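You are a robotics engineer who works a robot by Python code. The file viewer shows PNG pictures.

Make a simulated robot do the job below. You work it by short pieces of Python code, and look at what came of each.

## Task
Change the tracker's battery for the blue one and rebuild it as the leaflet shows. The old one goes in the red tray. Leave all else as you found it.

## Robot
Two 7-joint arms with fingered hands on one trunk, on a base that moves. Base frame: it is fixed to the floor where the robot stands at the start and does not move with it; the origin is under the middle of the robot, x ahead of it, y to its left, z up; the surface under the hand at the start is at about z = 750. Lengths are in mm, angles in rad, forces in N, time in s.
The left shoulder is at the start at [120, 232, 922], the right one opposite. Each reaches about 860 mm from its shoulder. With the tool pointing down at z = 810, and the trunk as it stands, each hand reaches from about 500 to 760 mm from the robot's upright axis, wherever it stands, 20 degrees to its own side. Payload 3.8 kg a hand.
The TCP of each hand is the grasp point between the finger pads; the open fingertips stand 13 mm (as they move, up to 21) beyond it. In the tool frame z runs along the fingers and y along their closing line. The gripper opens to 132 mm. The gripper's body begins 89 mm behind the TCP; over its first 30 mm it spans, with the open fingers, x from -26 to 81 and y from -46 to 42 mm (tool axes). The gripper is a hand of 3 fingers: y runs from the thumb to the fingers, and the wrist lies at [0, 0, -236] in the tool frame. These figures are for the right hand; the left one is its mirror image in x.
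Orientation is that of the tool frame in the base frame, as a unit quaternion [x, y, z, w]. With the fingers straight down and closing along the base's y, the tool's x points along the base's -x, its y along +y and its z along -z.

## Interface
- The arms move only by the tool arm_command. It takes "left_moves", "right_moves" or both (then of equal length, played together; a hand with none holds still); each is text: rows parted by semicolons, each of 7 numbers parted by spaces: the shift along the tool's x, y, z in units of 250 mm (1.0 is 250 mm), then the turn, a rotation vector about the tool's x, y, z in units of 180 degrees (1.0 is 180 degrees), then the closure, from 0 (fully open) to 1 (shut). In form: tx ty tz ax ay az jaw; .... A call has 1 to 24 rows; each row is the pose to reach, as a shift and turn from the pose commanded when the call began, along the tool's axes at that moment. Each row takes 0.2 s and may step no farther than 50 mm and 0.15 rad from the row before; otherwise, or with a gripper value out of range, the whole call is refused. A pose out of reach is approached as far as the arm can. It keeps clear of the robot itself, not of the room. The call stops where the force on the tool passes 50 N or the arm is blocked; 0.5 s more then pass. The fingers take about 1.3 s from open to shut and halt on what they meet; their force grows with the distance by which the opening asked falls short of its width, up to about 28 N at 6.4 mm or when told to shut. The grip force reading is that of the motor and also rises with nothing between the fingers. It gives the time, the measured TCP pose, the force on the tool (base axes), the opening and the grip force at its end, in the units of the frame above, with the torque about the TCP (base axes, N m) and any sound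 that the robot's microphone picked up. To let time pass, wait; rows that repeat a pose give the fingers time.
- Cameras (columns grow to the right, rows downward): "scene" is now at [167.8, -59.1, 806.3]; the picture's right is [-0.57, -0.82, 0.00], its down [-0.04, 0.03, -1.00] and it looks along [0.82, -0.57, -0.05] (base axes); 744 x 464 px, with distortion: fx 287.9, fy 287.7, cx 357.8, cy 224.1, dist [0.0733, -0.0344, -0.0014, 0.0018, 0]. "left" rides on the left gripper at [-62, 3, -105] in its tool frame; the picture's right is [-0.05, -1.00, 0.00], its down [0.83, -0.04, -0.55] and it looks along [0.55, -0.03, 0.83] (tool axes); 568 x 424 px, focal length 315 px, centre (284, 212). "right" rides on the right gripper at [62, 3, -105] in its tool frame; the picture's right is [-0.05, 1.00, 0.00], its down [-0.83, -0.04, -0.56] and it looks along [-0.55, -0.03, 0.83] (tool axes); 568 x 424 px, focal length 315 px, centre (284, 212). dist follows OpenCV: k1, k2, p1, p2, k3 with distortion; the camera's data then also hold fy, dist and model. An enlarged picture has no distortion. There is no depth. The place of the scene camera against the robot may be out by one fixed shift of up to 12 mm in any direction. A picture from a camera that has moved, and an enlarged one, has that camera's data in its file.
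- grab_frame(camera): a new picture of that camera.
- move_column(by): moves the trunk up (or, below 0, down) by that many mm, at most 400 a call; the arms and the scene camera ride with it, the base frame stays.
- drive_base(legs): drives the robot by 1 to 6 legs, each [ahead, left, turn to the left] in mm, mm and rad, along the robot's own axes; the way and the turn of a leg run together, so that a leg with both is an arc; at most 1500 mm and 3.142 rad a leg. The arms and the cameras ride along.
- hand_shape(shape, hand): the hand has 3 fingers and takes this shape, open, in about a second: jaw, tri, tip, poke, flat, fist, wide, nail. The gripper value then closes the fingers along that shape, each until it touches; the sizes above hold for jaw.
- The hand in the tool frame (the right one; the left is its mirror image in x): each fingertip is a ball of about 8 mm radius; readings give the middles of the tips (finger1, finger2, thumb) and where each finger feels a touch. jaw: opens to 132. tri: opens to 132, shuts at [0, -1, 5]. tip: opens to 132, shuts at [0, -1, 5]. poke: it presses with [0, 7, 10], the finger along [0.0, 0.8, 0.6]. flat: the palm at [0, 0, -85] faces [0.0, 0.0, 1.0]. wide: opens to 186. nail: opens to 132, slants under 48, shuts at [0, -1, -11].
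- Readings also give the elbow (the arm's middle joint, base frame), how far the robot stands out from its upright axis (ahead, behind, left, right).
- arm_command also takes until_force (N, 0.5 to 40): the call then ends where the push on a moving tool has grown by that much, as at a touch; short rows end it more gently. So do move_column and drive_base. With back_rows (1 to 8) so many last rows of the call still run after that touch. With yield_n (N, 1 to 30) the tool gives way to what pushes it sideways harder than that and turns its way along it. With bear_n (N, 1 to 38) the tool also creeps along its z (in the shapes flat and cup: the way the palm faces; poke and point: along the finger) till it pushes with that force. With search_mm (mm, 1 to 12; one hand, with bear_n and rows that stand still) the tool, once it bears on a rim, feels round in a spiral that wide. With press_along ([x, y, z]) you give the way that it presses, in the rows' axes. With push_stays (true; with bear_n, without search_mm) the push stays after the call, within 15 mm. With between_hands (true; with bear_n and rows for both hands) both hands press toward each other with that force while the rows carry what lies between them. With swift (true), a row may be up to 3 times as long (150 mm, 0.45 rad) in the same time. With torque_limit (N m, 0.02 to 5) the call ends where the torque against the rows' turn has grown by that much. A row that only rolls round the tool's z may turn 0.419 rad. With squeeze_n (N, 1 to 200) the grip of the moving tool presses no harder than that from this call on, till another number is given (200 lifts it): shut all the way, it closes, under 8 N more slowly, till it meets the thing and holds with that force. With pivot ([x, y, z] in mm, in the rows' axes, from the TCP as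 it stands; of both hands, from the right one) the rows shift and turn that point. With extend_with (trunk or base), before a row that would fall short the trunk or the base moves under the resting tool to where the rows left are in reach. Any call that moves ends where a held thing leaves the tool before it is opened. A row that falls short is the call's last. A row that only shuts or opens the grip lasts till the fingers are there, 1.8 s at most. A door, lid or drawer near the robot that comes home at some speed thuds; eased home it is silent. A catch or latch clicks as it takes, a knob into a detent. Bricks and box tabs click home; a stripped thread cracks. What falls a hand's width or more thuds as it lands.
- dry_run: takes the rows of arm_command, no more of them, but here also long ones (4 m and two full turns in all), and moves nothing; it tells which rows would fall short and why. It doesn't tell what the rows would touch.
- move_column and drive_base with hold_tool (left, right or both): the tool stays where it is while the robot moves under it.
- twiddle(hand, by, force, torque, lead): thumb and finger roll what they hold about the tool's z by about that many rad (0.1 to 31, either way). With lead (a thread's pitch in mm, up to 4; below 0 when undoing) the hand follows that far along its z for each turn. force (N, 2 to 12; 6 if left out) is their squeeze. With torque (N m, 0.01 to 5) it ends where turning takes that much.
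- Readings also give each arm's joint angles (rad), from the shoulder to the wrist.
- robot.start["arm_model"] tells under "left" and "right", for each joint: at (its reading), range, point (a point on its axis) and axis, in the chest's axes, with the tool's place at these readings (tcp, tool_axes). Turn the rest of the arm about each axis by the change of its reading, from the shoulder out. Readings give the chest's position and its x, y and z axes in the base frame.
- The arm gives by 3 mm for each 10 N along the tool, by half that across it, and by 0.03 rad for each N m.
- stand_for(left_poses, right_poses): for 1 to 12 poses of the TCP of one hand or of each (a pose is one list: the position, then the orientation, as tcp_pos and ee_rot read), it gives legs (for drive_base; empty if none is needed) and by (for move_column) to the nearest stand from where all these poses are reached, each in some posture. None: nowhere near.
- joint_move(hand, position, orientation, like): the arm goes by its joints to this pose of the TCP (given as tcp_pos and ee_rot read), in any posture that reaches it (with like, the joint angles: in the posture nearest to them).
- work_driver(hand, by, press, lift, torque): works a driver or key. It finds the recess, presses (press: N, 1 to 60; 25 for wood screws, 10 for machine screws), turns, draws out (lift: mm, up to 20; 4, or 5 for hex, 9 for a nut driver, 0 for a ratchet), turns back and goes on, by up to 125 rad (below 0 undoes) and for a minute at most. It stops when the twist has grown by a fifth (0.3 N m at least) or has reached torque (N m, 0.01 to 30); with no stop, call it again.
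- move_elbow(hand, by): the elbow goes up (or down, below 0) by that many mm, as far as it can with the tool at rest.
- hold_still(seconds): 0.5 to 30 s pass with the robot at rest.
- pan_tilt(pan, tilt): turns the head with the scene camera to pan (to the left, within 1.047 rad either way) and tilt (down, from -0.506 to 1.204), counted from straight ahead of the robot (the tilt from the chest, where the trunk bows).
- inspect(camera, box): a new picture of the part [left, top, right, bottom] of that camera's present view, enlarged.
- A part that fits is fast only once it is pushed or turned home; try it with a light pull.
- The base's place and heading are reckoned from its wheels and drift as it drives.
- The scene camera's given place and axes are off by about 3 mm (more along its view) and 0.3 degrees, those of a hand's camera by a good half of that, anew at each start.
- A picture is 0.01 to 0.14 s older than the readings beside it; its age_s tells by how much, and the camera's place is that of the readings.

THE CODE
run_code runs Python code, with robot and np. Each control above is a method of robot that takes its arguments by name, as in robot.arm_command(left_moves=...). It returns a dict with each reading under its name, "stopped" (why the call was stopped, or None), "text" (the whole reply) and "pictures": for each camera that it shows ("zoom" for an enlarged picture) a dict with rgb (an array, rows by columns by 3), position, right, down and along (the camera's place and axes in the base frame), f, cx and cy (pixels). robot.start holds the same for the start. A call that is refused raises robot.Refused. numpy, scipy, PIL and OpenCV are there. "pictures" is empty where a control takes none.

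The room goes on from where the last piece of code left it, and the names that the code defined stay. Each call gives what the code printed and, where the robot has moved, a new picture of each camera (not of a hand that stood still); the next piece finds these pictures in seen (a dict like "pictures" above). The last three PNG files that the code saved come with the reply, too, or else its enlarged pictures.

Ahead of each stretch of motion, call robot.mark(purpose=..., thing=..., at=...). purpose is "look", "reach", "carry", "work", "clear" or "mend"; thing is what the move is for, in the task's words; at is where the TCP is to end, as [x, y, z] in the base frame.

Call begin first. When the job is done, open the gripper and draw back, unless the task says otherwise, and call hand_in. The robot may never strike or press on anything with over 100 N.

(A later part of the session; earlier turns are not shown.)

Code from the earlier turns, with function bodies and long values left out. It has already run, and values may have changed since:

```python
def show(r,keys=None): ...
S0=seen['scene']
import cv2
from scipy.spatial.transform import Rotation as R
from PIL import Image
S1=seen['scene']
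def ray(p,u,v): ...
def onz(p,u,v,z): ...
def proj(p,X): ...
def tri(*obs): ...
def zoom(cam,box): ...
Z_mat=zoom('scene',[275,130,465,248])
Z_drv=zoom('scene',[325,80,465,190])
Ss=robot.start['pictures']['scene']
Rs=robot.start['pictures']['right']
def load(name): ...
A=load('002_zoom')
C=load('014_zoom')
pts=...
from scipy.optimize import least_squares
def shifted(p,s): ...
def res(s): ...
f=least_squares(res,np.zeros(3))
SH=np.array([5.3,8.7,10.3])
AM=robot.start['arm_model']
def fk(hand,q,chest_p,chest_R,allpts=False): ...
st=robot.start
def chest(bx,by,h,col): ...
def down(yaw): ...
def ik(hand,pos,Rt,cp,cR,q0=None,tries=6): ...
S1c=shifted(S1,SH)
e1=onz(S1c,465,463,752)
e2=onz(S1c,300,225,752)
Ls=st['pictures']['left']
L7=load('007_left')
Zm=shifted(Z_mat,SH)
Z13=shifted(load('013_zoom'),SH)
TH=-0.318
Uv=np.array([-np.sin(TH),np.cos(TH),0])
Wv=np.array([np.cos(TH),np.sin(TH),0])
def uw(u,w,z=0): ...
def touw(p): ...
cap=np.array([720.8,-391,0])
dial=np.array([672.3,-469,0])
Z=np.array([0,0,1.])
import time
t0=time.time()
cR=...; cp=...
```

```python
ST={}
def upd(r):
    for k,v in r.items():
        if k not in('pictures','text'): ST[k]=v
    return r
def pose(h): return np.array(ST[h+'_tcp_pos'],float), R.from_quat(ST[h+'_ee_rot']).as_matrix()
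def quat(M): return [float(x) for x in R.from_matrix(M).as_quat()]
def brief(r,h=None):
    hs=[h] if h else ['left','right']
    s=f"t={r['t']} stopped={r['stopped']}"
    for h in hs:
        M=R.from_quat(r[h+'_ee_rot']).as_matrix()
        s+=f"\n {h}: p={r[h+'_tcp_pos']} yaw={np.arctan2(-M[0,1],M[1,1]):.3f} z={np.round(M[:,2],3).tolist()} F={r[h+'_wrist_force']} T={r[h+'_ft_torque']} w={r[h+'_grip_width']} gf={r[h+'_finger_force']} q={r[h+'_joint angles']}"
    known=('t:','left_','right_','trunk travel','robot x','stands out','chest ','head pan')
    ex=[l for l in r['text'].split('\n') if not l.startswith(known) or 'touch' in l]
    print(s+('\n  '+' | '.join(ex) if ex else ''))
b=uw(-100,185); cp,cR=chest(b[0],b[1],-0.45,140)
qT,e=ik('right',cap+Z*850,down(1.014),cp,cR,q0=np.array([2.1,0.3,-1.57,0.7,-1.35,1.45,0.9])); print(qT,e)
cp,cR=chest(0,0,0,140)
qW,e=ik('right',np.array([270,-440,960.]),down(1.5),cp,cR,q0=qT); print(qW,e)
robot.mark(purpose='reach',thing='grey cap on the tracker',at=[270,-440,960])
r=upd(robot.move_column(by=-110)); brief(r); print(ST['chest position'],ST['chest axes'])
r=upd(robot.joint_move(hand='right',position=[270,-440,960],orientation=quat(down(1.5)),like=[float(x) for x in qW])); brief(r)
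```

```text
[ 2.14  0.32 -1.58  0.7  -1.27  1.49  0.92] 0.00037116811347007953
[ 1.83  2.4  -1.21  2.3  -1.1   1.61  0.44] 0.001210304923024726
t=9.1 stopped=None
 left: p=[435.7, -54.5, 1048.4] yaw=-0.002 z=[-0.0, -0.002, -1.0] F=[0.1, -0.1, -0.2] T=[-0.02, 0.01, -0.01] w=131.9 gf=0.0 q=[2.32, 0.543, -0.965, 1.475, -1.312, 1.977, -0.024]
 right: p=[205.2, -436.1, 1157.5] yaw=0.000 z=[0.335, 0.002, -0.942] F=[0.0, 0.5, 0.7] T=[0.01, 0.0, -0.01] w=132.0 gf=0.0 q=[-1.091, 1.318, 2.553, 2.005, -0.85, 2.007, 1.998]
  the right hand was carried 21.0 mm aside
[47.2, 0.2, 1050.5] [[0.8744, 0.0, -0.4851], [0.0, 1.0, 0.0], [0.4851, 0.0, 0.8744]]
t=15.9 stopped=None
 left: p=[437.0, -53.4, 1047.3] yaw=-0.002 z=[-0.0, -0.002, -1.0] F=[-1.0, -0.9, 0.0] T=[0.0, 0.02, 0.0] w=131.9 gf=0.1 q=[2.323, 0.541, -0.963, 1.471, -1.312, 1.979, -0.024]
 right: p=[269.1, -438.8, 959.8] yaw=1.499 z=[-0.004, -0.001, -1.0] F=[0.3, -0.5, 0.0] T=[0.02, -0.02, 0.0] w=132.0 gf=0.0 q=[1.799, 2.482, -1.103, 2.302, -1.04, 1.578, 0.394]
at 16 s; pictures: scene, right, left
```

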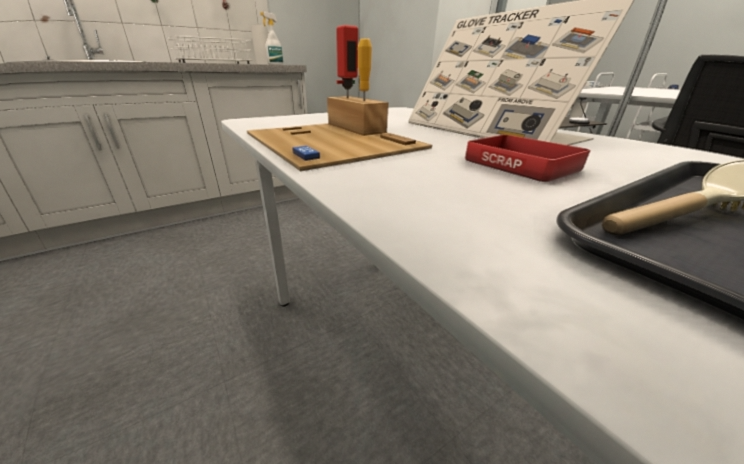

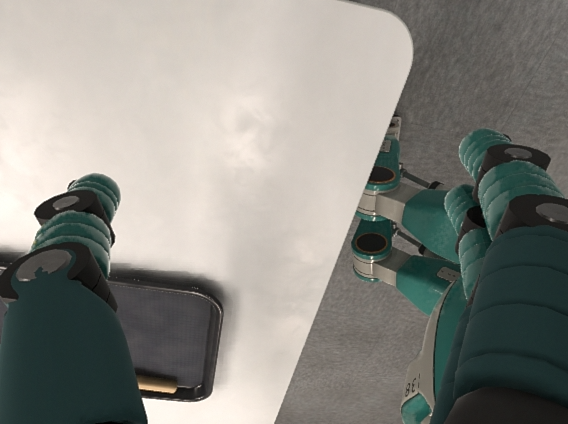

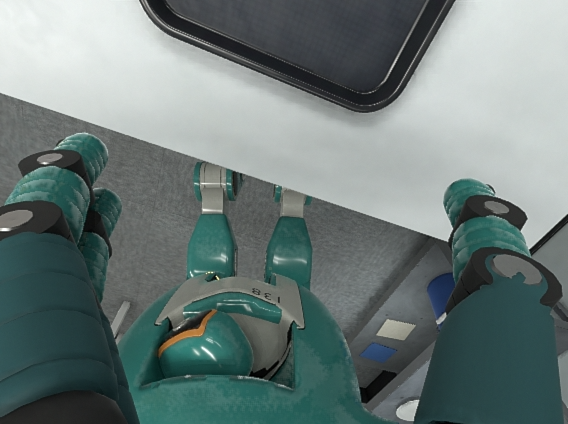

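```python
Rb=seen['right']; Lb=seen['left']; S2=seen['scene']
def ony(p,u,v,y):
    o,d=ray(p,u,v); return o+d*(y-o[1])/d[1]
for uv in [(403,420),(405,385),(420,360),(428,325),(440,297),(455,280)]: print(uv,ony(Rb,*uv,0),ony(Rb,*uv,-80))
print('knee R',ony(Rb,381,175,-135),'knee L',ony(Rb,372,243,45))
print('chest plate number',tri((Rb,410,385),(Lb,265,297)))
print('scene cam',S2['position'])
print('edge',onz(Rb,400,110,752),onz(Rb,275,422,752))
zb=zoom('right',[320,140,568,424])
zb2=zoom('left',[110,150,370,424])
```

```text
(403, 420) [158.43   0.   861.18] [175.19 -80.   893.83]
(405, 385) [140.84   0.   814.3 ] [160.41 -80.   854.45]
(420, 360) [105.48   0.   777.14] [130.72 -80.   823.24]
(428, 325) [ 69.62   0.   714.88] [100.59 -80.   770.95]
(440, 297) [ 25.47   0.   656.64] [ 63.51 -80.   722.03]
(455, 280) [-19.31   0.   618.12] [ 25.9  -80.   689.68]
knee R [  76.31 -135.    399.12] knee L [ 99.03  45.   429.1 ]
chest plate number (array([142.53, -42.42, 839.01]), [3.5193892005719607, 3.519389200571978])
scene cam [168.9  65.4 896.2]
edge [ 159.95 -398.04  752.  ] [374.18 240.8  752.  ]
at 16 s; pictures: 025_zoom.png, 026_zoom.png
```

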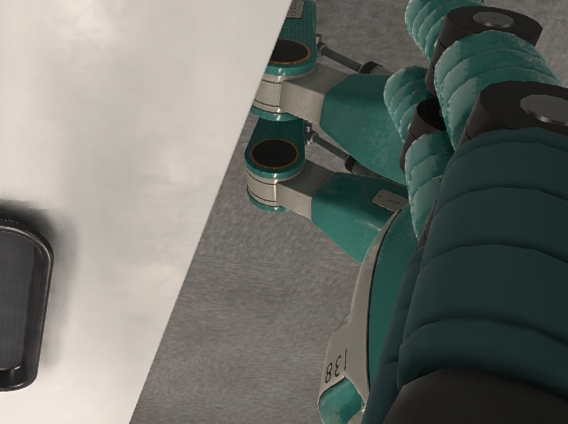

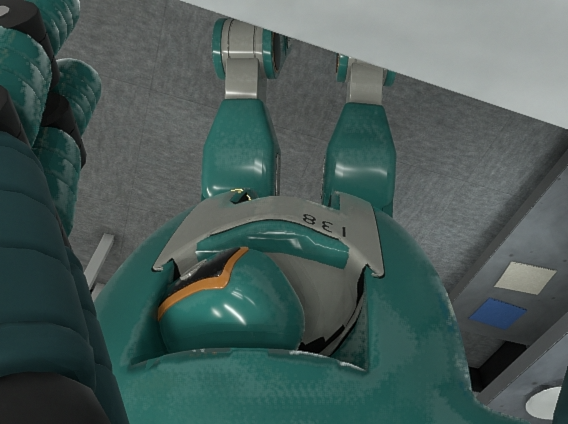

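```python
print('blue cloth',tri((Ls,384,378),(L7,375,338),(Lb,377,352)))
print('white cloth',tri((Ls,403,355),(L7,392,314),(Lb,397,329)))
robot.mark(purpose='look',thing='room at the right end of the table',at=[269,-439,960])
r=upd(robot.pan_tilt(pan=-1.0,tilt=0.25)); print(r['head pan, tilt'])
zb=zoom('left',[330,200,568,424])
```

```text
blue cloth (array([-1187.52,  -688.67,    80.17]), [3.7346068619093655, 8.847823439555809, 10.50513810015967])
white cloth (array([-945.99, -733.22,   93.61]), [8.548739349969013, 6.166122934118585, 6.6544149159835895])
[-0.599, 0.248]
at 18 s; pictures: scene, 028_zoom.png
```

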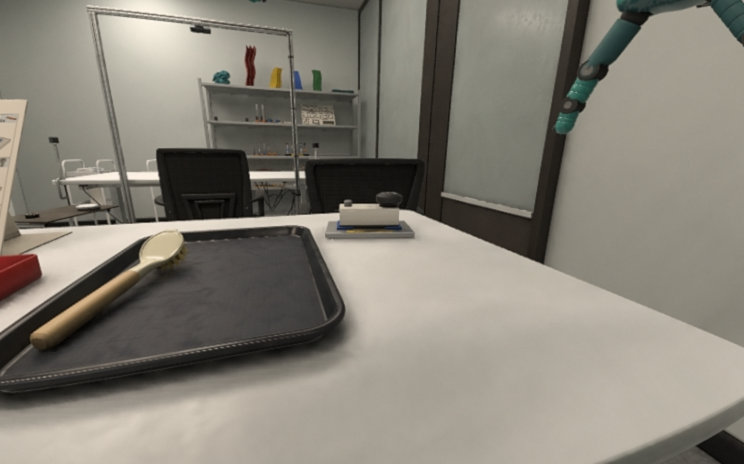

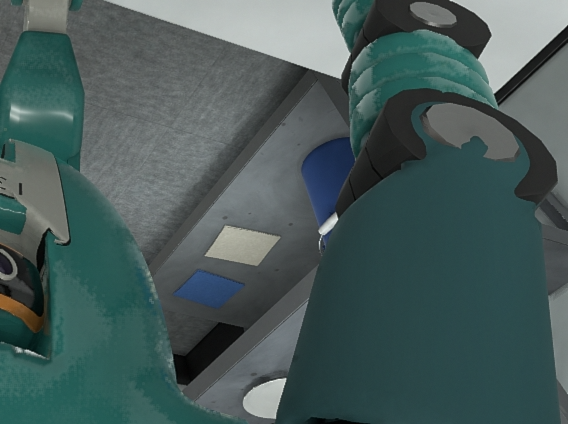

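```python
S3=seen['scene']
for uv in [(314,76),(160,262),(345,120)]: print('shelf low',onz(zb,*uv,90),touw(onz(zb,*uv,90)))
for uv in [(318,268),(180,392)]: print('shelf2',[touw(onz(zb,*uv,z)) for z in (400,500,600,750)])
print('wall base',touw(onz(zb,497,92,0)),touw(onz(zb,566,18,0)))
print('wall',touw(onz(shifted(Ss,SH),655,445,0)),touw(onz(shifted(S3,SH),695,440,0)),touw(onz(shifted(S3,SH),735,463,0)))
print('wall by right cam',touw(onz(load('007_right'),30,50,0)),touw(onz(load('007_right'),80,170,0)), touw(onz(Rs,0,200,0)))
print('chair wheels',touw(onz(load('007_right'),156,126,30)),touw(onz(load('007_right'),200,100,30)),touw(onz(Rs,139,280,30)))
print('table leg FL',touw(onz(shifted(S2,SH),284,304,0)))
print('table corners',touw(onz(Rs,165,400,752)),touw(onz(shifted(S2,SH),222,122,752)))
# top-down map of floor plane from several pictures
def topdown(p,z,ur,wr,s):
    us=np.arange(ur[1],ur[0],-s); ws=np.arange(wr[1],wr[0],-s)
    UU,WW=np.meshgrid(us,ws); X=UU[...,None]*Uv+WW[...,None]*Wv+np.array([0,0,z])
    d=X-p['position']; a=d@p['along']; x=d@p['right']/a; y=d@p['down']/a
    if 'dist' in p and np.any(p['dist']):
        k1,k2,p1,p2,k3=p['dist']; r2=x*x+y*y; ss=1+k1*r2+k2*r2*r2
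        bad=r2>2.6
        x,y=x*ss+2*p1*x*y+p2*(r2+2*x*x), y*ss+p1*(r2+2*y*y)+2*p2*x*y
        x[bad]=99
    x[a<=0]=99
    return cv2.remap(p['rgb'],(p['cx']+p['f']*x).astype('f4'),(p['cy']+p.get('fy',p['f'])*y).astype('f4'),cv2.INTER_LINEAR)
ims=[topdown(p,0,(-1600,600),(-1400,1600),6) for p in (L7,load('007_right'),Rs)]
im=np.hstack(ims)
Image.fromarray(im).save('map.png')
Image.fromarray(cv2.resize(L7['rgb'],None,fx=2,fy=2,interpolation=cv2.INTER_CUBIC)).save('l7.png')
```

```text
shelf low [-326.09 -740.16   90.  ] [-805.01  -78.32   90.  ]
shelf low [-1035.54  -509.16    90.  ] [-807.41 -824.42   90.  ]
shelf low [-455.74 -857.25   90.  ] [-956.77 -164.85   90.  ]
shelf2 [array([-858.85, -340.72,  400.  ]), array([-730.45, -230.58,  500.  ]), array([-602.05, -120.43,  600.  ]), array([-409.46,   44.79,  750.  ])]
shelf2 [array([-850.81, -915.  ,  400.  ]), array([-723.48, -728.49,  500.  ]), array([-596.15, -541.97,  600.  ]), array([-405.16, -262.2 ,  750.  ])]
wall base [-1343.86    -3.3      0.  ] [-1321.69   227.39     0.  ]
wall [-1260.69   831.8      0.  ] [-1269.41   616.27     0.  ] [-1289.97   491.09     0.  ]
wall by right cam [-1198.6   1261.51     0.  ] [-1193.63  2093.35     0.  ] [-1245.05  1270.3      0.  ]
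chair wheels [-693.38 1550.43   30.  ] [-473.26 1318.25   30.  ] [-699.62 1548.07   30.  ]
table leg FL [1093.94  363.21    0.  ]
table corners [-393.08 1026.45  752.  ] [1140.51  280.56  752.  ]
at 18 s; pictures: map.png, l7.png
```

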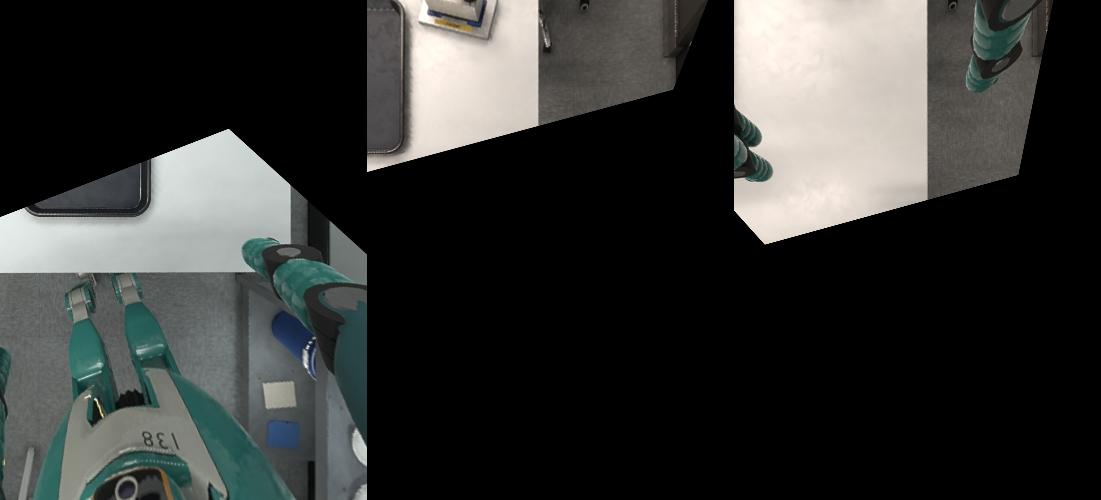

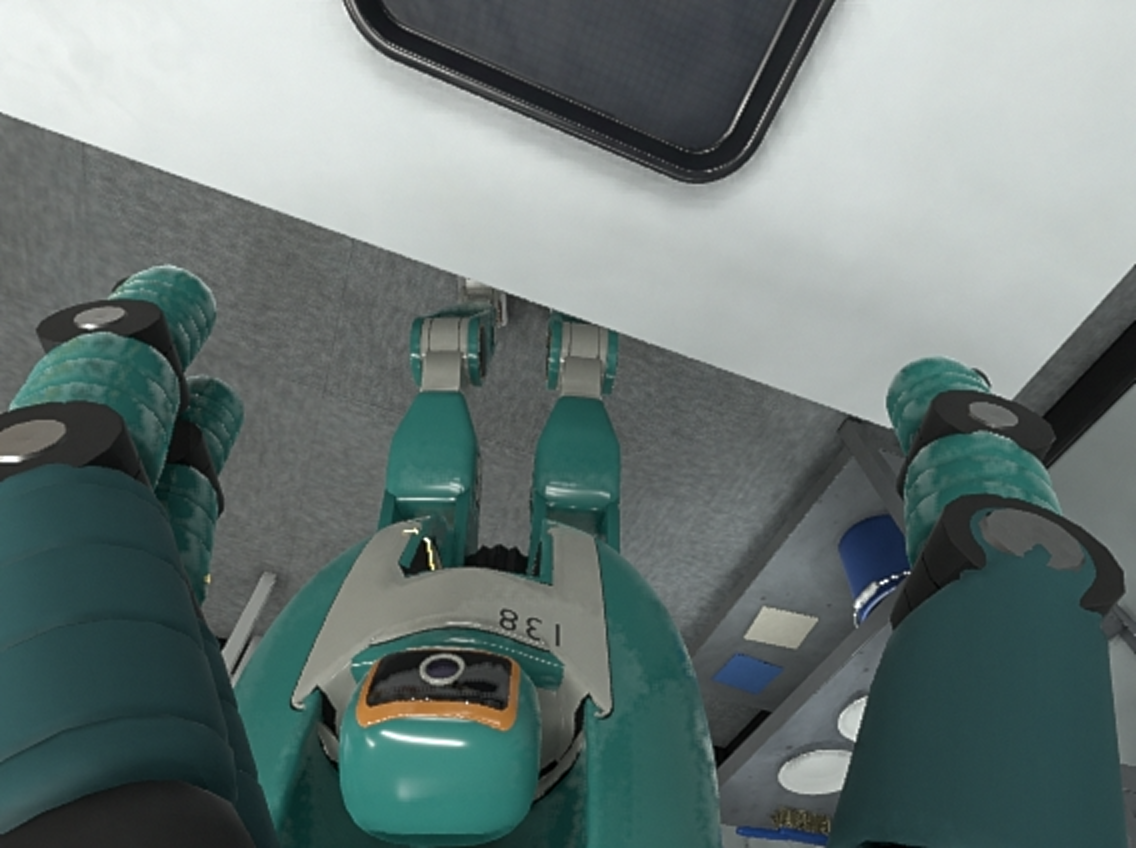

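```python
def chest(bx,by,h,col):
    zs=[916.3,1050.5,1163]; xs=[77.5,50.7,6.5]; bs=[0.657,0.5065,0.2335]
    z=916.3+col
    x=np.polyval(np.polyfit(zs,xs,2),z); b=np.polyval(np.polyfit(zs,bs,2),z)
    Rz=R.from_euler('z',h).as_matrix()
    return np.array([bx,by,0])+Rz@np.array([x,0,z]), Rz@R.from_euler('y',b).as_matrix()
qL=np.array([2.1,0.8,-1.5,0.7,-1.3,1.5,-0.3])
for (u,w,th,col) in [(0,125,-0.65,134),(0,125,-0.65,175)]:
    b=uw(u,w); cp,cR=chest(b[0],b[1],TH+th,col); print('stand',u,w,th,col,b)
    for n,p,yaw in [('cap',cap+Z*772,1.014),('dial',dial+Z*775,1.014),('dial hi',dial+Z*900,1.014),('dial drv',dial+Z*945,1.014),('dial drv hi',dial+Z*995,1.014),('park',uw(-280,600,770),1.014),('hole far',uw(669,567,900),2.8),('hole far hi',uw(669,567,960),2.8),('tray',uw(375,614,790),2.0),('batt',uw(628,341,765),1.25)]:
        q,e=ik('left',p,down(yaw),cp,cR,q0=qL,tries=2); print('  ',n,q,round(e,1))
b=uw(190,110); cp,cR=chest(b[0],b[1],TH-0.65,134)
for z in (935,1020):
    q,e=ik('left',uw(840,552,z),down(2.82),cp,cR,q0=qL,tries=2); print('driver',q,round(e,1))
```

```text
stand 0 125 -0.65 134 [118.73 -39.08   0.  ]
   cap [ 1.91  1.12 -1.52  1.24 -1.42  1.35  0.94] 0.0
   dial [ 1.98  0.87 -1.55  1.   -1.39  1.38  0.96] 0.0
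   dial hi [ 2.23  0.91 -1.65  0.97 -1.23  1.54  0.93] 0.0
   dial drv [ 2.3   0.89 -1.63  0.91 -1.22  1.63  0.9 ] 0.0
   dial drv hi [ 2.38  0.85 -1.65  0.78 -1.19  1.72  0.84] 0.0
   park [ 2.06  0.81 -1.59  1.56 -1.46  1.31  1.59] 0.0
   hole far [-0.29  1.98 -1.97  0.96  1.11  1.51 -0.03] 0.0
   hole far hi [ 1.4   2.45 -2.32  0.73 -0.3   1.46  0.48] 0.0
   tray [ 0.71  2.56 -1.55  2.09 -0.44  0.47  0.44] 0.0
   batt [-0.22  1.79 -2.05  1.59  1.36  1.22 -2.35] 0.0
stand 0 125 -0.65 175 [118.73 -39.08   0.  ]
   cap [ 1.76  1.01 -1.52  1.11 -1.43  1.29  0.88] 0.0
   dial [ 1.83  0.74 -1.53  0.83 -1.4   1.33  0.88] 0.0
   dial hi [ 2.06  0.82 -1.61  0.88 -1.28  1.49  0.89] 0.0
   dial drv [ 2.14  0.82 -1.63  0.84 -1.23  1.56  0.86] 0.0
   dial drv hi [ 2.24  0.8  -1.7   0.75 -1.15  1.63  0.81] 0.0
   park [ 1.98  0.72 -1.71  1.45 -1.44  1.19  1.53] 0.0
   hole far [-0.04  2.02 -2.01  1.02  0.88  1.31  0.03] 0.0
   hole far hi [ 1.21  2.37 -2.37  0.88 -0.13  1.31  0.46] 0.0
   tray [ 0.69  2.4  -1.54  2.07 -0.7   0.42  0.7 ] 0.0
   batt [-0.02  1.77 -2.22  1.6   1.38  1.11 -2.35] 0.0
driver [ 1.    2.37 -2.38  0.98  0.16  1.3   0.33] 0.0
driver [ 1.    2.4  -2.39  0.73  0.14  1.56  0.36] 0.0
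at 18 s; pictures: none, as the robot has not moved
```

```python
def drive_to(b,h,**kw):
    x,y,h0=ST['robot x, y, heading']
    d=np.array([b[0]-x,b[1]-y]); dh=h-h0
    # a leg with way and turn is an arc: the chord lies at half the turn
    a=h0+dh/2; k=1.0 if abs(dh)<1e-4 else (dh/2)/np.sin(dh/2)
    loc=np.array([np.cos(a)*d[0]+np.sin(a)*d[1],-np.sin(a)*d[0]+np.cos(a)*d[1]])*k
    print('leg',loc,dh)
    r=upd(robot.drive_base(legs=[[float(loc[0]),float(loc[1]),float(dh)]],**kw))
    print('at',ST['robot x, y, heading'],'wanted',b[:2],h); return r
robot.mark(purpose='reach',thing='grey cap on the tracker',at=[370,-400,1047])
r=drive_to(uw(-5,55),TH-0.6); brief(r)
r=upd(robot.pan_tilt(pan=0.42,tilt=0.3))
```

```text
leg [61.15  2.88] -0.9219999999999999
at [50.5, -23.9, -0.916] wanted [ 50.68 -21.95] -0.9179999999999999
t=20.4 stopped=None
 left: p=[277.1, -402.8, 1047.5] yaw=-0.916 z=[-0.002, 0.001, -1.0] F=[0.6, 0.9, 0.3] T=[-0.01, 0.0, 0.01] w=131.9 gf=0.0 q=[2.325, 0.541, -0.965, 1.47, -1.312, 1.979, -0.024]
 right: p=[-130.7, -505.2, 960.4] yaw=0.584 z=[-0.003, 0.003, -1.0] F=[0.3, -0.2, -0.2] T=[0.0, -0.02, 0.01] w=132.0 gf=0.0 q=[1.799, 2.482, -1.103, 2.302, -1.04, 1.578, 0.394]
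at 22 s; pictures: scene, right, left
```

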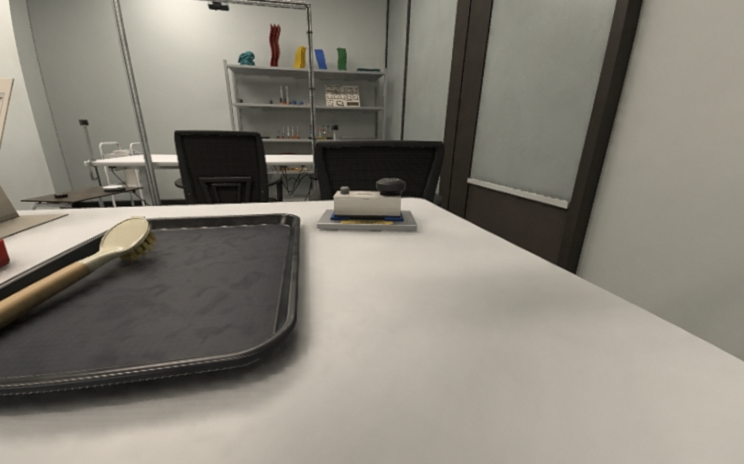

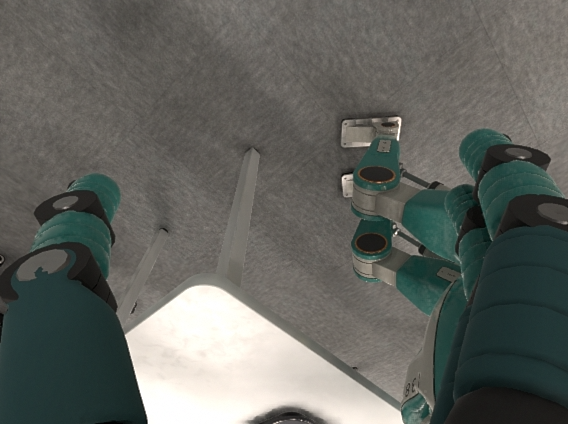

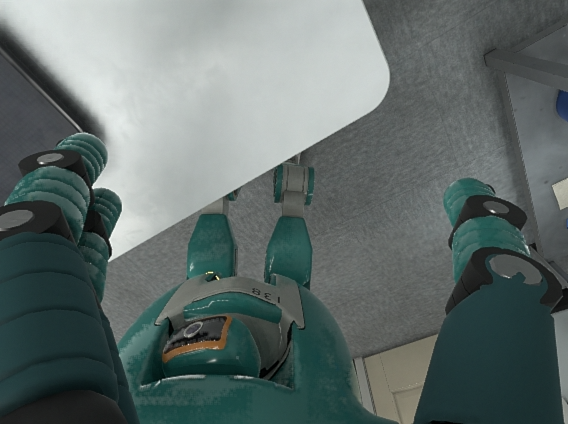

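```python
Lc=seen['left']; Rc=seen['right']
print('edge',[touw(onz(Lc,*uv,750)) for uv in [(112,258),(220,199),(365,117)]])
for uv in [(116,345),(130,323),(150,303),(170,288),(188,278),(205,272),(250,277)]:
    print(uv,touw(onz(Lc,*uv,752)),touw(onz(Lc,*uv,722)))
print('feet',touw(onz(Rc,341,120,10)),touw(onz(Rc,341,147,10)),touw(onz(Rc,342,195,10)),'table leg',touw(onz(Rc,252,150,0)))
print('robot',touw(np.r_[ST['robot x, y, heading'][:2],0]))
for (u,w,th) in [(-5,125,-0.6),(-5,115,-0.6)]:
    b=uw(u,w); cp,cR=chest(b[0],b[1],TH+th,134); print('stand',u,w,th,b)
    for n,p,yaw in [('dial',dial+Z*770,1.014),('dial drv hi',dial+Z*995,1.014),('hole far',uw(669,567,900),2.8),('hole far hi',uw(669,567,960),2.8)]:
        q,e=ik('left',p,down(yaw),cp,cR,q0=qL,tries=2); print('  ',n,q,round(e,1))
z1=zoom('left',[90,170,330,380])
```

```text
edge [array([110.45, 281.3 , 750.  ]), array([-119.02,  279.52,  750.  ]), array([-353.17,  281.06,  750.  ])]
(116, 345) [293.45 105.17 752.  ] [340.    80.03 722.  ]
(130, 323) [212.55 142.39 752.  ] [253.04 120.03 722.  ]
(150, 303) [135.36 165.32 752.  ] [170.07 144.68 722.  ]
(170, 288) [ 74.82 176.25 752.  ] [104.99 156.43 722.  ]
(188, 278) [ 29.85 178.78 752.  ] [ 56.66 159.15 722.  ]
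(205, 272) [ -5.36 174.59 752.  ] [ 18.81 154.65 722.  ]
(250, 277) [-65.75 123.49 752.  ] [-46.11  99.72 722.  ]
feet [-191.02   62.95   10.  ] [-112.67  119.1    10.  ] [ 50.39 231.19  10.  ] table leg [-310.28  366.1     0.  ]
robot [-6.91 55.44  0.  ]
stand -5 125 -0.6 [117.17 -43.83   0.  ]
   dial [ 2.    0.78 -1.56  0.92 -1.38  1.38  0.92] 0.0
   dial drv hi [ 2.34  0.76 -1.53  0.68 -1.28  1.77  0.8 ] 0.0
   hole far [ 0.31  2.09 -2.25  0.95  0.79  1.39  0.07] 0.0
   hole far hi [ 1.23  2.38 -2.28  0.77 -0.14  1.44  0.45] 0.0
stand -5 115 -0.6 [107.67 -40.71   0.  ]
   dial [ 2.    0.75 -1.58  0.85 -1.36  1.38  0.87] 0.0
   dial drv hi [ 2.34  0.71 -1.53  0.57 -1.3   1.78  0.73] 0.0
   hole far [ 0.31  2.08 -2.23  0.91  0.78  1.4   0.1 ] 0.0
   hole far hi [ 1.34  2.38 -2.23  0.72 -0.28  1.47  0.51] 0.0
at 22 s; pictures: 033_zoom.png
```

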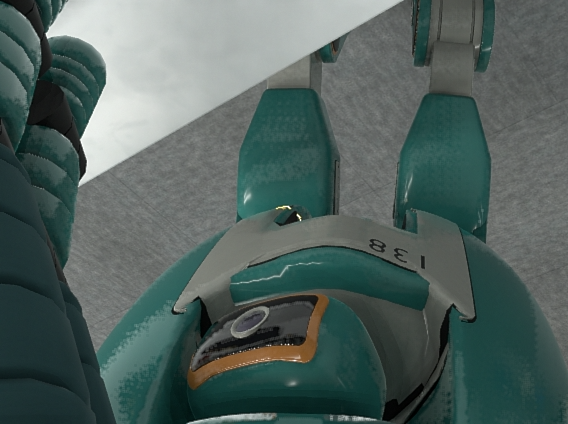

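```python
from scipy.spatial.transform import Slerp
from scipy.ndimage import gaussian_filter1d
JAW={'left':0.0,'right':0.0}
def plan(h,wps,vmax=42,wmax=0.125,rnd=18,start=None,n=None):
    p0,R0=start if start is not None else pose(h)
    Ps=[p0]+[np.array(w[0],float) for w in wps]; Rs_=[R0]+[w[1] for w in wps]
    seg=[max(np.linalg.norm(Ps[i+1]-Ps[i]),np.linalg.norm(R.from_matrix(Rs_[i].T@Rs_[i+1]).as_rotvec())*vmax/wmax,1e-3) for i in range(len(wps))]
    s=np.r_[0,np.cumsum(seg)]; L=s[-1]; N=1201; ss=np.linspace(0,L,N)
    Pd=np.stack([np.interp(ss,s,[p[k] for p in Ps]) for k in range(3)],1)
    Rd=Slerp(s,R.from_matrix(np.array(Rs_)))(np.clip(ss,0,L))
    rv=(R.from_matrix(R0).inv()*Rd).as_rotvec()
    if len(wps)>1 and rnd>0:
        sg=min(rnd/L*N,N/8); pad=int(4*sg)+1
        def sm(Aa):
            E=np.vstack([2*Aa[0]-Aa[pad:0:-1],Aa,2*Aa[-1]-Aa[-2:-pad-2:-1]]); return gaussian_filter1d(E,sg,axis=0)[pad:-pad]
        Pd=sm(Pd); rv=sm(rv)
    if n is None: n=int(np.ceil(L/vmax))+(3 if L>2.5*vmax else 2 if L>0.5*vmax else 1)
    w=np.array([min(1,(i+0.7)/2.2,(n-1-i+0.45)/2.6) for i in range(n)]); f=np.cumsum(w)/w.sum()
    idx=f*(N-1)
    out=np.stack([np.interp(idx,np.arange(N),Aa) for Aa in list(((Pd-p0)@R0).T)+list(rv.T)],1)
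    return out,f
def fmt(rows,jaws):
    return '; '.join(' '.join(f'{x:.6f}' for x in np.r_[r_[:3]/250,r_[3:6]/np.pi,j]) for r_,j in zip(rows,jaws))
def go(h,wps,jaw=None,dry=False,hold=0,jspan=(0,1),quiet=False,vmax=42,wmax=0.125,rnd=18,n=None,**kw):
    rows,f=plan(h,wps,vmax,wmax,rnd,n=n)
    j0=JAW[h]; j1=j0 if jaw is None else jaw
    g=np.clip((np.arange(1,len(rows)+1)/len(rows)-jspan[0])/(jspan[1]-jspan[0]),0,1); jaws=j0+(j1-j0)*g
    if hold: rows=np.vstack([rows]+[rows[-1:]]*hold); jaws=np.r_[jaws,[j1]*hold]
    if len(rows)>24: raise Exception(f'{len(rows)} rows')
    if dry:
        print(len(rows),'rows',robot.dry_run(**{h+'_moves':fmt(rows,jaws)})['text']); return
    r=upd(robot.arm_command(**{h+'_moves':fmt(rows,jaws)},**kw)); JAW[h]=j1
    if not quiet:
        brief(r,h); p,M=pose(h); print('  err',p-wps[-1][0],np.round(R.from_matrix(M@wps[-1][1].T).as_rotvec(),4).tolist(),'tips',r[h+'_fingertips'],'chest',r['chest position'])
    return r
robot.mark(purpose='reach',thing='grey cap on the tracker',at=[700,-385,950])
r=drive_to(uw(-5,125),TH-0.6); brief(r,'left')
go('left',[(np.array([690,-375,965.]),down(1.014))],jaw=0.45,dry=True)
```

```text
leg [56.37 40.8 ] -0.0019999999999998908
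at [118.3, -43.5, -0.913] wanted [117.17 -43.83] -0.9179999999999999
t=23.5 stopped=None
 left: p=[342.4, -421.9, 1047.2] yaw=-0.917 z=[-0.003, -0.001, -1.0] F=[-0.3, -0.1, 1.0] T=[-0.01, -0.04, 0.04] w=131.9 gf=0.0 q=[2.323, 0.541, -0.963, 1.471, -1.312, 1.979, -0.024]
19 rows every row is in reach
left fingertips at the last pose, as now bent (base frame): [[633.0, -325.0, 960.0], [620.0, -346.0, 960.0], [753.0, -414.0, 961.0]]
at 23 s; pictures: scene, right, left
```

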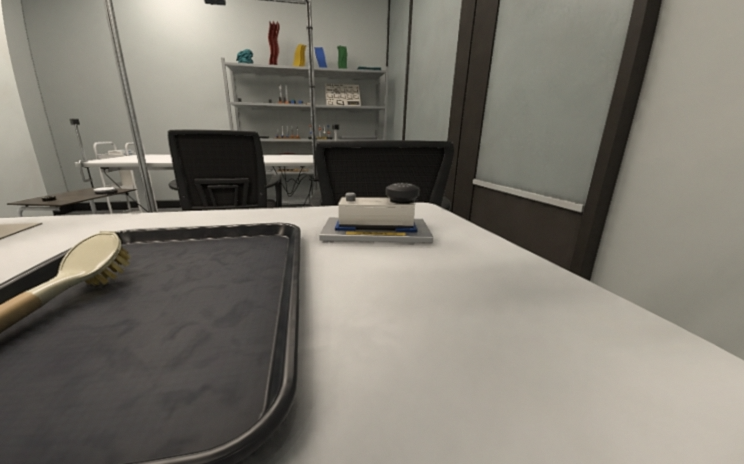

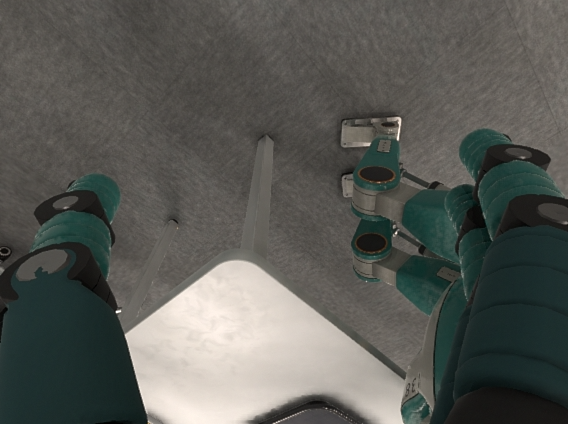

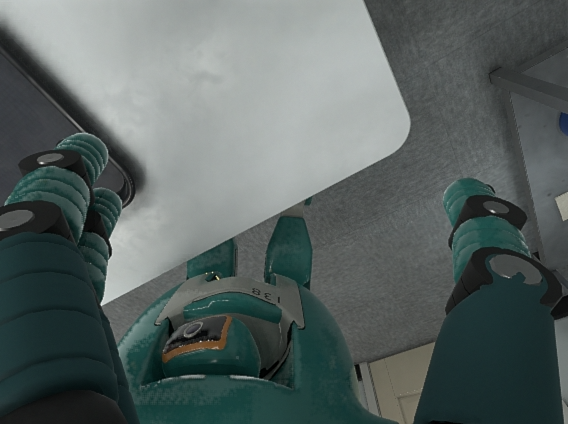

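```python
SC={}; LC={}
SC['t0']=zoom('scene',[314,172,438,249])
robot.mark(purpose='reach',thing='grey cap on the tracker',at=[690,-375,965])
r=go('left',[(np.array([690,-375,965.]),down(1.014))],jaw=0.45)
LC['a']=r['pictures']['left'] if 'left' in r['pictures'] else None
print(r['pictures'].keys())
```

```text
t=27.6 stopped=None
 left: p=[691.5, -373.4, 964.4] yaw=1.018 z=[-0.003, 0.001, -1.0] F=[0.2, -0.2, -0.4] T=[-0.02, -0.01, -0.01] w=71.8 gf=0.0 q=[2.234, 1.14, -1.424, 1.255, -1.319, 1.721, 0.984]
  left joints allow a turn about the tool's z of: [4.014, -2.094]
  err [ 1.5  1.6 -0.6] [0.0008, 0.0027, 0.0037] tips [[-11.6, 44.2, 5.0], [12.6, 43.9, 5.0], [-0.3, -45.2, 4.6]] chest [148.5, -80.1, 1048.9]
dict_keys([])
at 28 s; pictures: scene, left, 037_zoom.png
```

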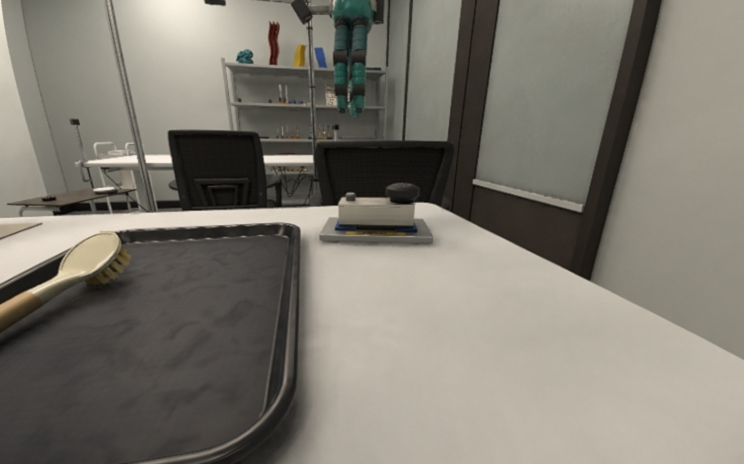

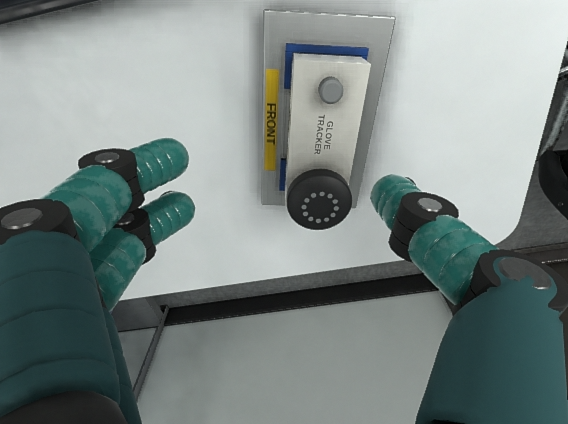

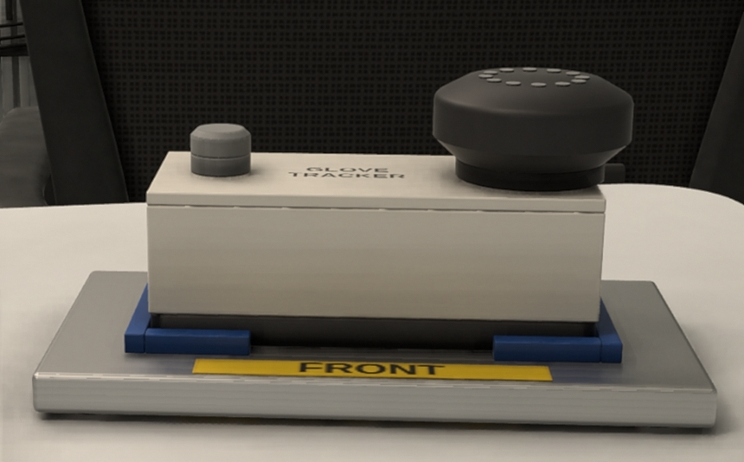

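```python
def snap(cam,box=None):
    r=robot.grab_frame(camera=cam) if box is None else robot.inspect(camera=cam,box=[int(round(b)) for b in box])
    p=dict(list(r['pictures'].values())[0]); p['cam']=cam
    if cam!='scene' and cam+'_tcp_pos' in r: p['tcp']=(np.array(r[cam+'_tcp_pos']),R.from_quat(r[cam+'_ee_rot']).as_matrix())
    elif cam!='scene': p['tcp']=pose(cam)
    p['base']=list(ST['robot x, y, heading'])
    return p,r
p,r=snap('left',[250,0,410,120]); LC['a1']=p; print(r['text']); print({k:v for k,v in p.items() if k!='rgb'})
LC['a2'],_=snap('left',[245,120,395,232])
print(repr(LC['a1']['right']),LC['a1']['along'].tolist())
```

```text
3.53 times; it has an f, cx and cy of its own
{'position': array([ 719.9, -321.2, 1068.9]), 'right': array([ 0.88, -0.48, -0.  ]), 'down': array([-0.4 , -0.73,  0.56]), 'along': array([-0.27, -0.49, -0.83]), 'f': 1113.6, 'cx': 121.5, 'cy': 749.1, 'age_s': 0.049, 'cam': 'left', 'tcp': (array([ 691.5, -373.4,  964.4]), array([[-0.53, -0.85, -0.  ],
       [-0.85,  0.53,  0.  ],
       [ 0.  ,  0.  , -1.  ]])), 'base': [118.5, -43.6, -0.913]}
array([ 0.88, -0.48, -0.  ]) [-0.2697, -0.4858, -0.8315]
at 28 s; pictures: 040_zoom.png, 041_zoom.png
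```

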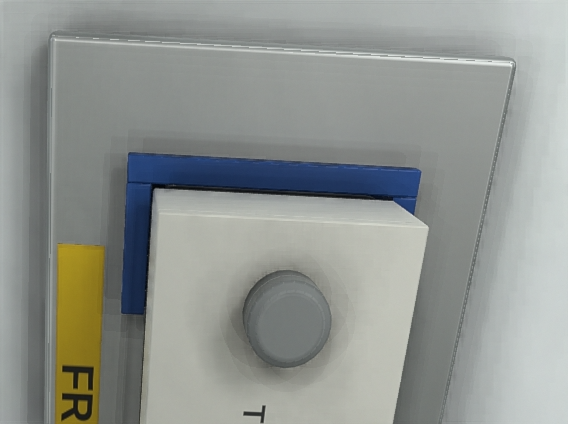

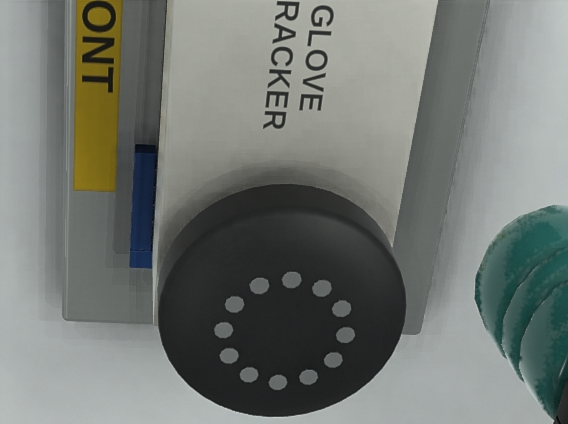

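```python
def shc(p,h=None):
    h=ST['robot x, y, heading'][2] if h is None else h
    return shifted(p,R.from_euler('z',h).apply(SH))
t0=shc(SC['t0'])
for n,o in dict(captop=[(LC['a1'],288,326),(t0,220,128)],covFL=[(LC['a1'],159,213),(t0,146,193)],covBL=[(LC['a1'],428,226),(t0,167,152)],yelFL=[(LC['a1'],58,243),(t0,192,373)],yelFR=[(LC['a2'],74,190),(t0,552,381)],dialtop=[(LC['a2'],285,332),(t0,535,76)]).items():
    print(n,*tri(*o))
capc=tri((LC['a1'],288,326),(t0,220,128))[0]
robot.mark(purpose='reach',thing='grey cap on the tracker',at=[float(capc[0]),float(capc[1]),875])
r=go('left',[(np.r_[capc[:2],880],down(1.014))],jaw=0.70)
LC['b0'],_=snap('left')
LC['b1'],_=snap('left',[200,40,400,190])
```

```text
captop [ 722.17 -387.88  827.69] [1.8449563171379022, 1.8449563171379884]
covFL [ 708.15 -357.64  814.79] [1.6565733474155675, 1.6565733474154944]
covBL [ 756.32 -386.94  814.42] [1.6222206892762148, 1.6222206892762718]
yelFL [ 681.03 -357.87  769.89] [1.7925307384537794, 1.7925307384535967]
yelFR [ 629.45 -441.48  769.3 ] [1.4024106505796126, 1.402410650579651]
dialtop [ 675.12 -465.69  843.27] [1.5874871964364048, 1.5874871964363768]
t=29.1 stopped=None
 left: p=[720.3, -388.7, 879.9] yaw=1.008 z=[0.004, 0.0, -1.0] F=[0.0, -0.2, -0.3] T=[-0.03, -0.03, -0.04] w=38.5 gf=0.2 q=[2.093, 1.089, -1.466, 1.175, -1.375, 1.562, 0.897]
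  left joints allow a turn about the tool's z of: [3.84, -2.094]
  err [-1.87 -0.82 -0.1 ] [0.0002, -0.0045, -0.0062] tips [[-12.3, 27.3, 5.1], [12.4, 26.8, 5.2], [0.1, -25.5, 4.3]] chest [147.3, -78.7, 1047.7]
at 29 s; pictures: scene, left, 044_zoom.png
```

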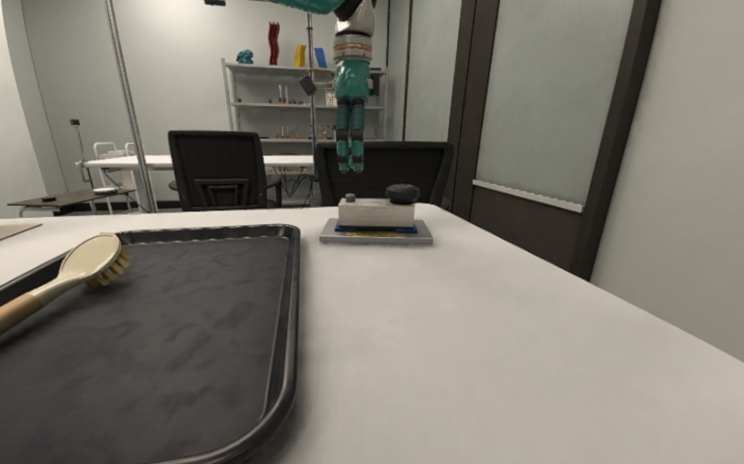

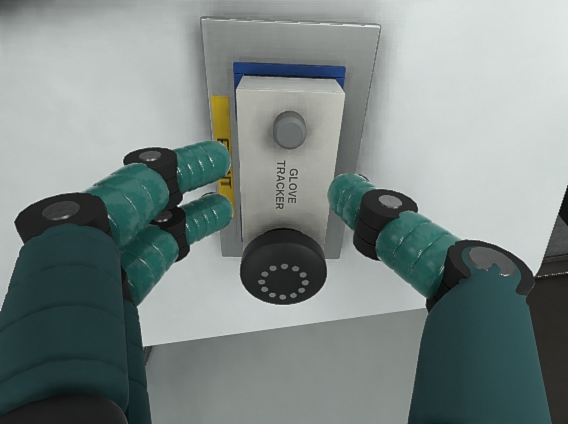

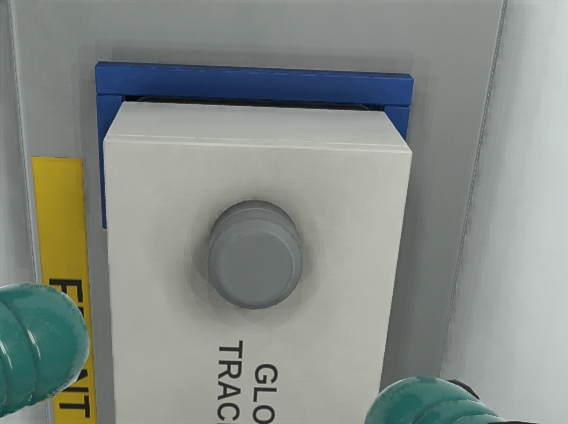

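```python
def circle(c,r,n=48,ax=None):
    t=np.linspace(0,2*np.pi,n+1); return np.array(c)+r*np.stack([np.cos(t),np.sin(t),0*t],1)
def sphere_outline(p,c,r,n=48):
    d=np.array(c)-p['position']; D=np.linalg.norm(d); d/=D
    a=np.cross(d,p['right']); a/=np.linalg.norm(a); b=np.cross(d,a); t=np.linspace(0,2*np.pi,n+1)
    return np.array(c)-d*r*r/D+np.sqrt(r*r-r**4/D/D)*(np.outer(np.cos(t),a)+np.outer(np.sin(t),b))
def overlay(p,curves,name=None,s=2,crop=None,col=(255,0,0),gain=1.0):
    im=cv2.resize(np.clip(p['rgb'].astype(float)*gain,0,255).astype('u1'),None,fx=s,fy=s,interpolation=cv2.INTER_CUBIC)
    for c in curves:
        c=np.atleast_2d(c); uv=np.array([proj(p,X) for X in c]); uv=((uv+OFF)*s-0.5)*16
        if len(c)==1: cv2.drawMarker(im,tuple((uv[0]/16).round().astype(int).tolist()),col,cv2.MARKER_CROSS,10,1)
        else: cv2.polylines(im,[uv.round().astype(np.int32)],False,col,1,cv2.LINE_AA,4)
    if crop is not None: im=im[int(crop[1]*s):int(crop[3]*s),int(crop[0]*s):int(crop[2]*s)]
    if name: Image.fromarray(im).save(name)
    return im
OFF=0.0   # pixel coordinates count from the picture's corner
def tips(h,tcp=None,tp=None):
    p,M=tcp if tcp is not None else pose(h)
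    return [p+M@np.array(t) for t in (tp if tp is not None else ST[h+'_fingertips'])]
LC['b2'],_=snap('left',[180,120,380,270]); LC['b2']['tips']=ST['left_fingertips']
p=LC['b2']; overlay(p,[sphere_outline(p,c,8) for c in tips('left')],'ov.png')
pt,Mt=pose('left'); print('cam in tool',Mt.T@(p['position']-pt),Mt.T@p['right'],Mt.T@p['down'],Mt.T@p['along'])
for n,o in dict(captop=[(LC['a1'],288,326),(LC['b1'],255,266)],covFL=[(LC['a1'],159,213),(LC['b1'],104,139)],covBL=[(LC['a1'],428,226),(LC['b1'],412,152)],yelFL=[(LC['a1'],58,243),(LC['b1'],32,156)]).items():
    print(n,*tri(*o))
SC['b'],_=snap('scene',[310,130,434,250])
p=shc(SC['b']); overlay(p,[sphere_outline(p,c,8) for c in tips('left')],'ov2.png')
```

```text
cam in tool [ -60.66    2.85 -105.56] [-0.05 -1.   -0.  ] [ 0.83 -0.04 -0.56] [ 0.55 -0.03  0.83]
captop [ 723.27 -389.93  816.38] [0.7722206182814755, 0.7722206182818361]
covFL [ 708.3  -357.76  804.12] [0.20156736844782588, 0.20156736844776135]
covBL [ 759.2  -389.53  801.45] [0.917559569615839, 0.9175595696159227]
yelFL [ 680.25 -357.85  758.46] [0.3016480947187875, 0.30164809471871534]
at 29 s; pictures: ov.png, ov2.png
```

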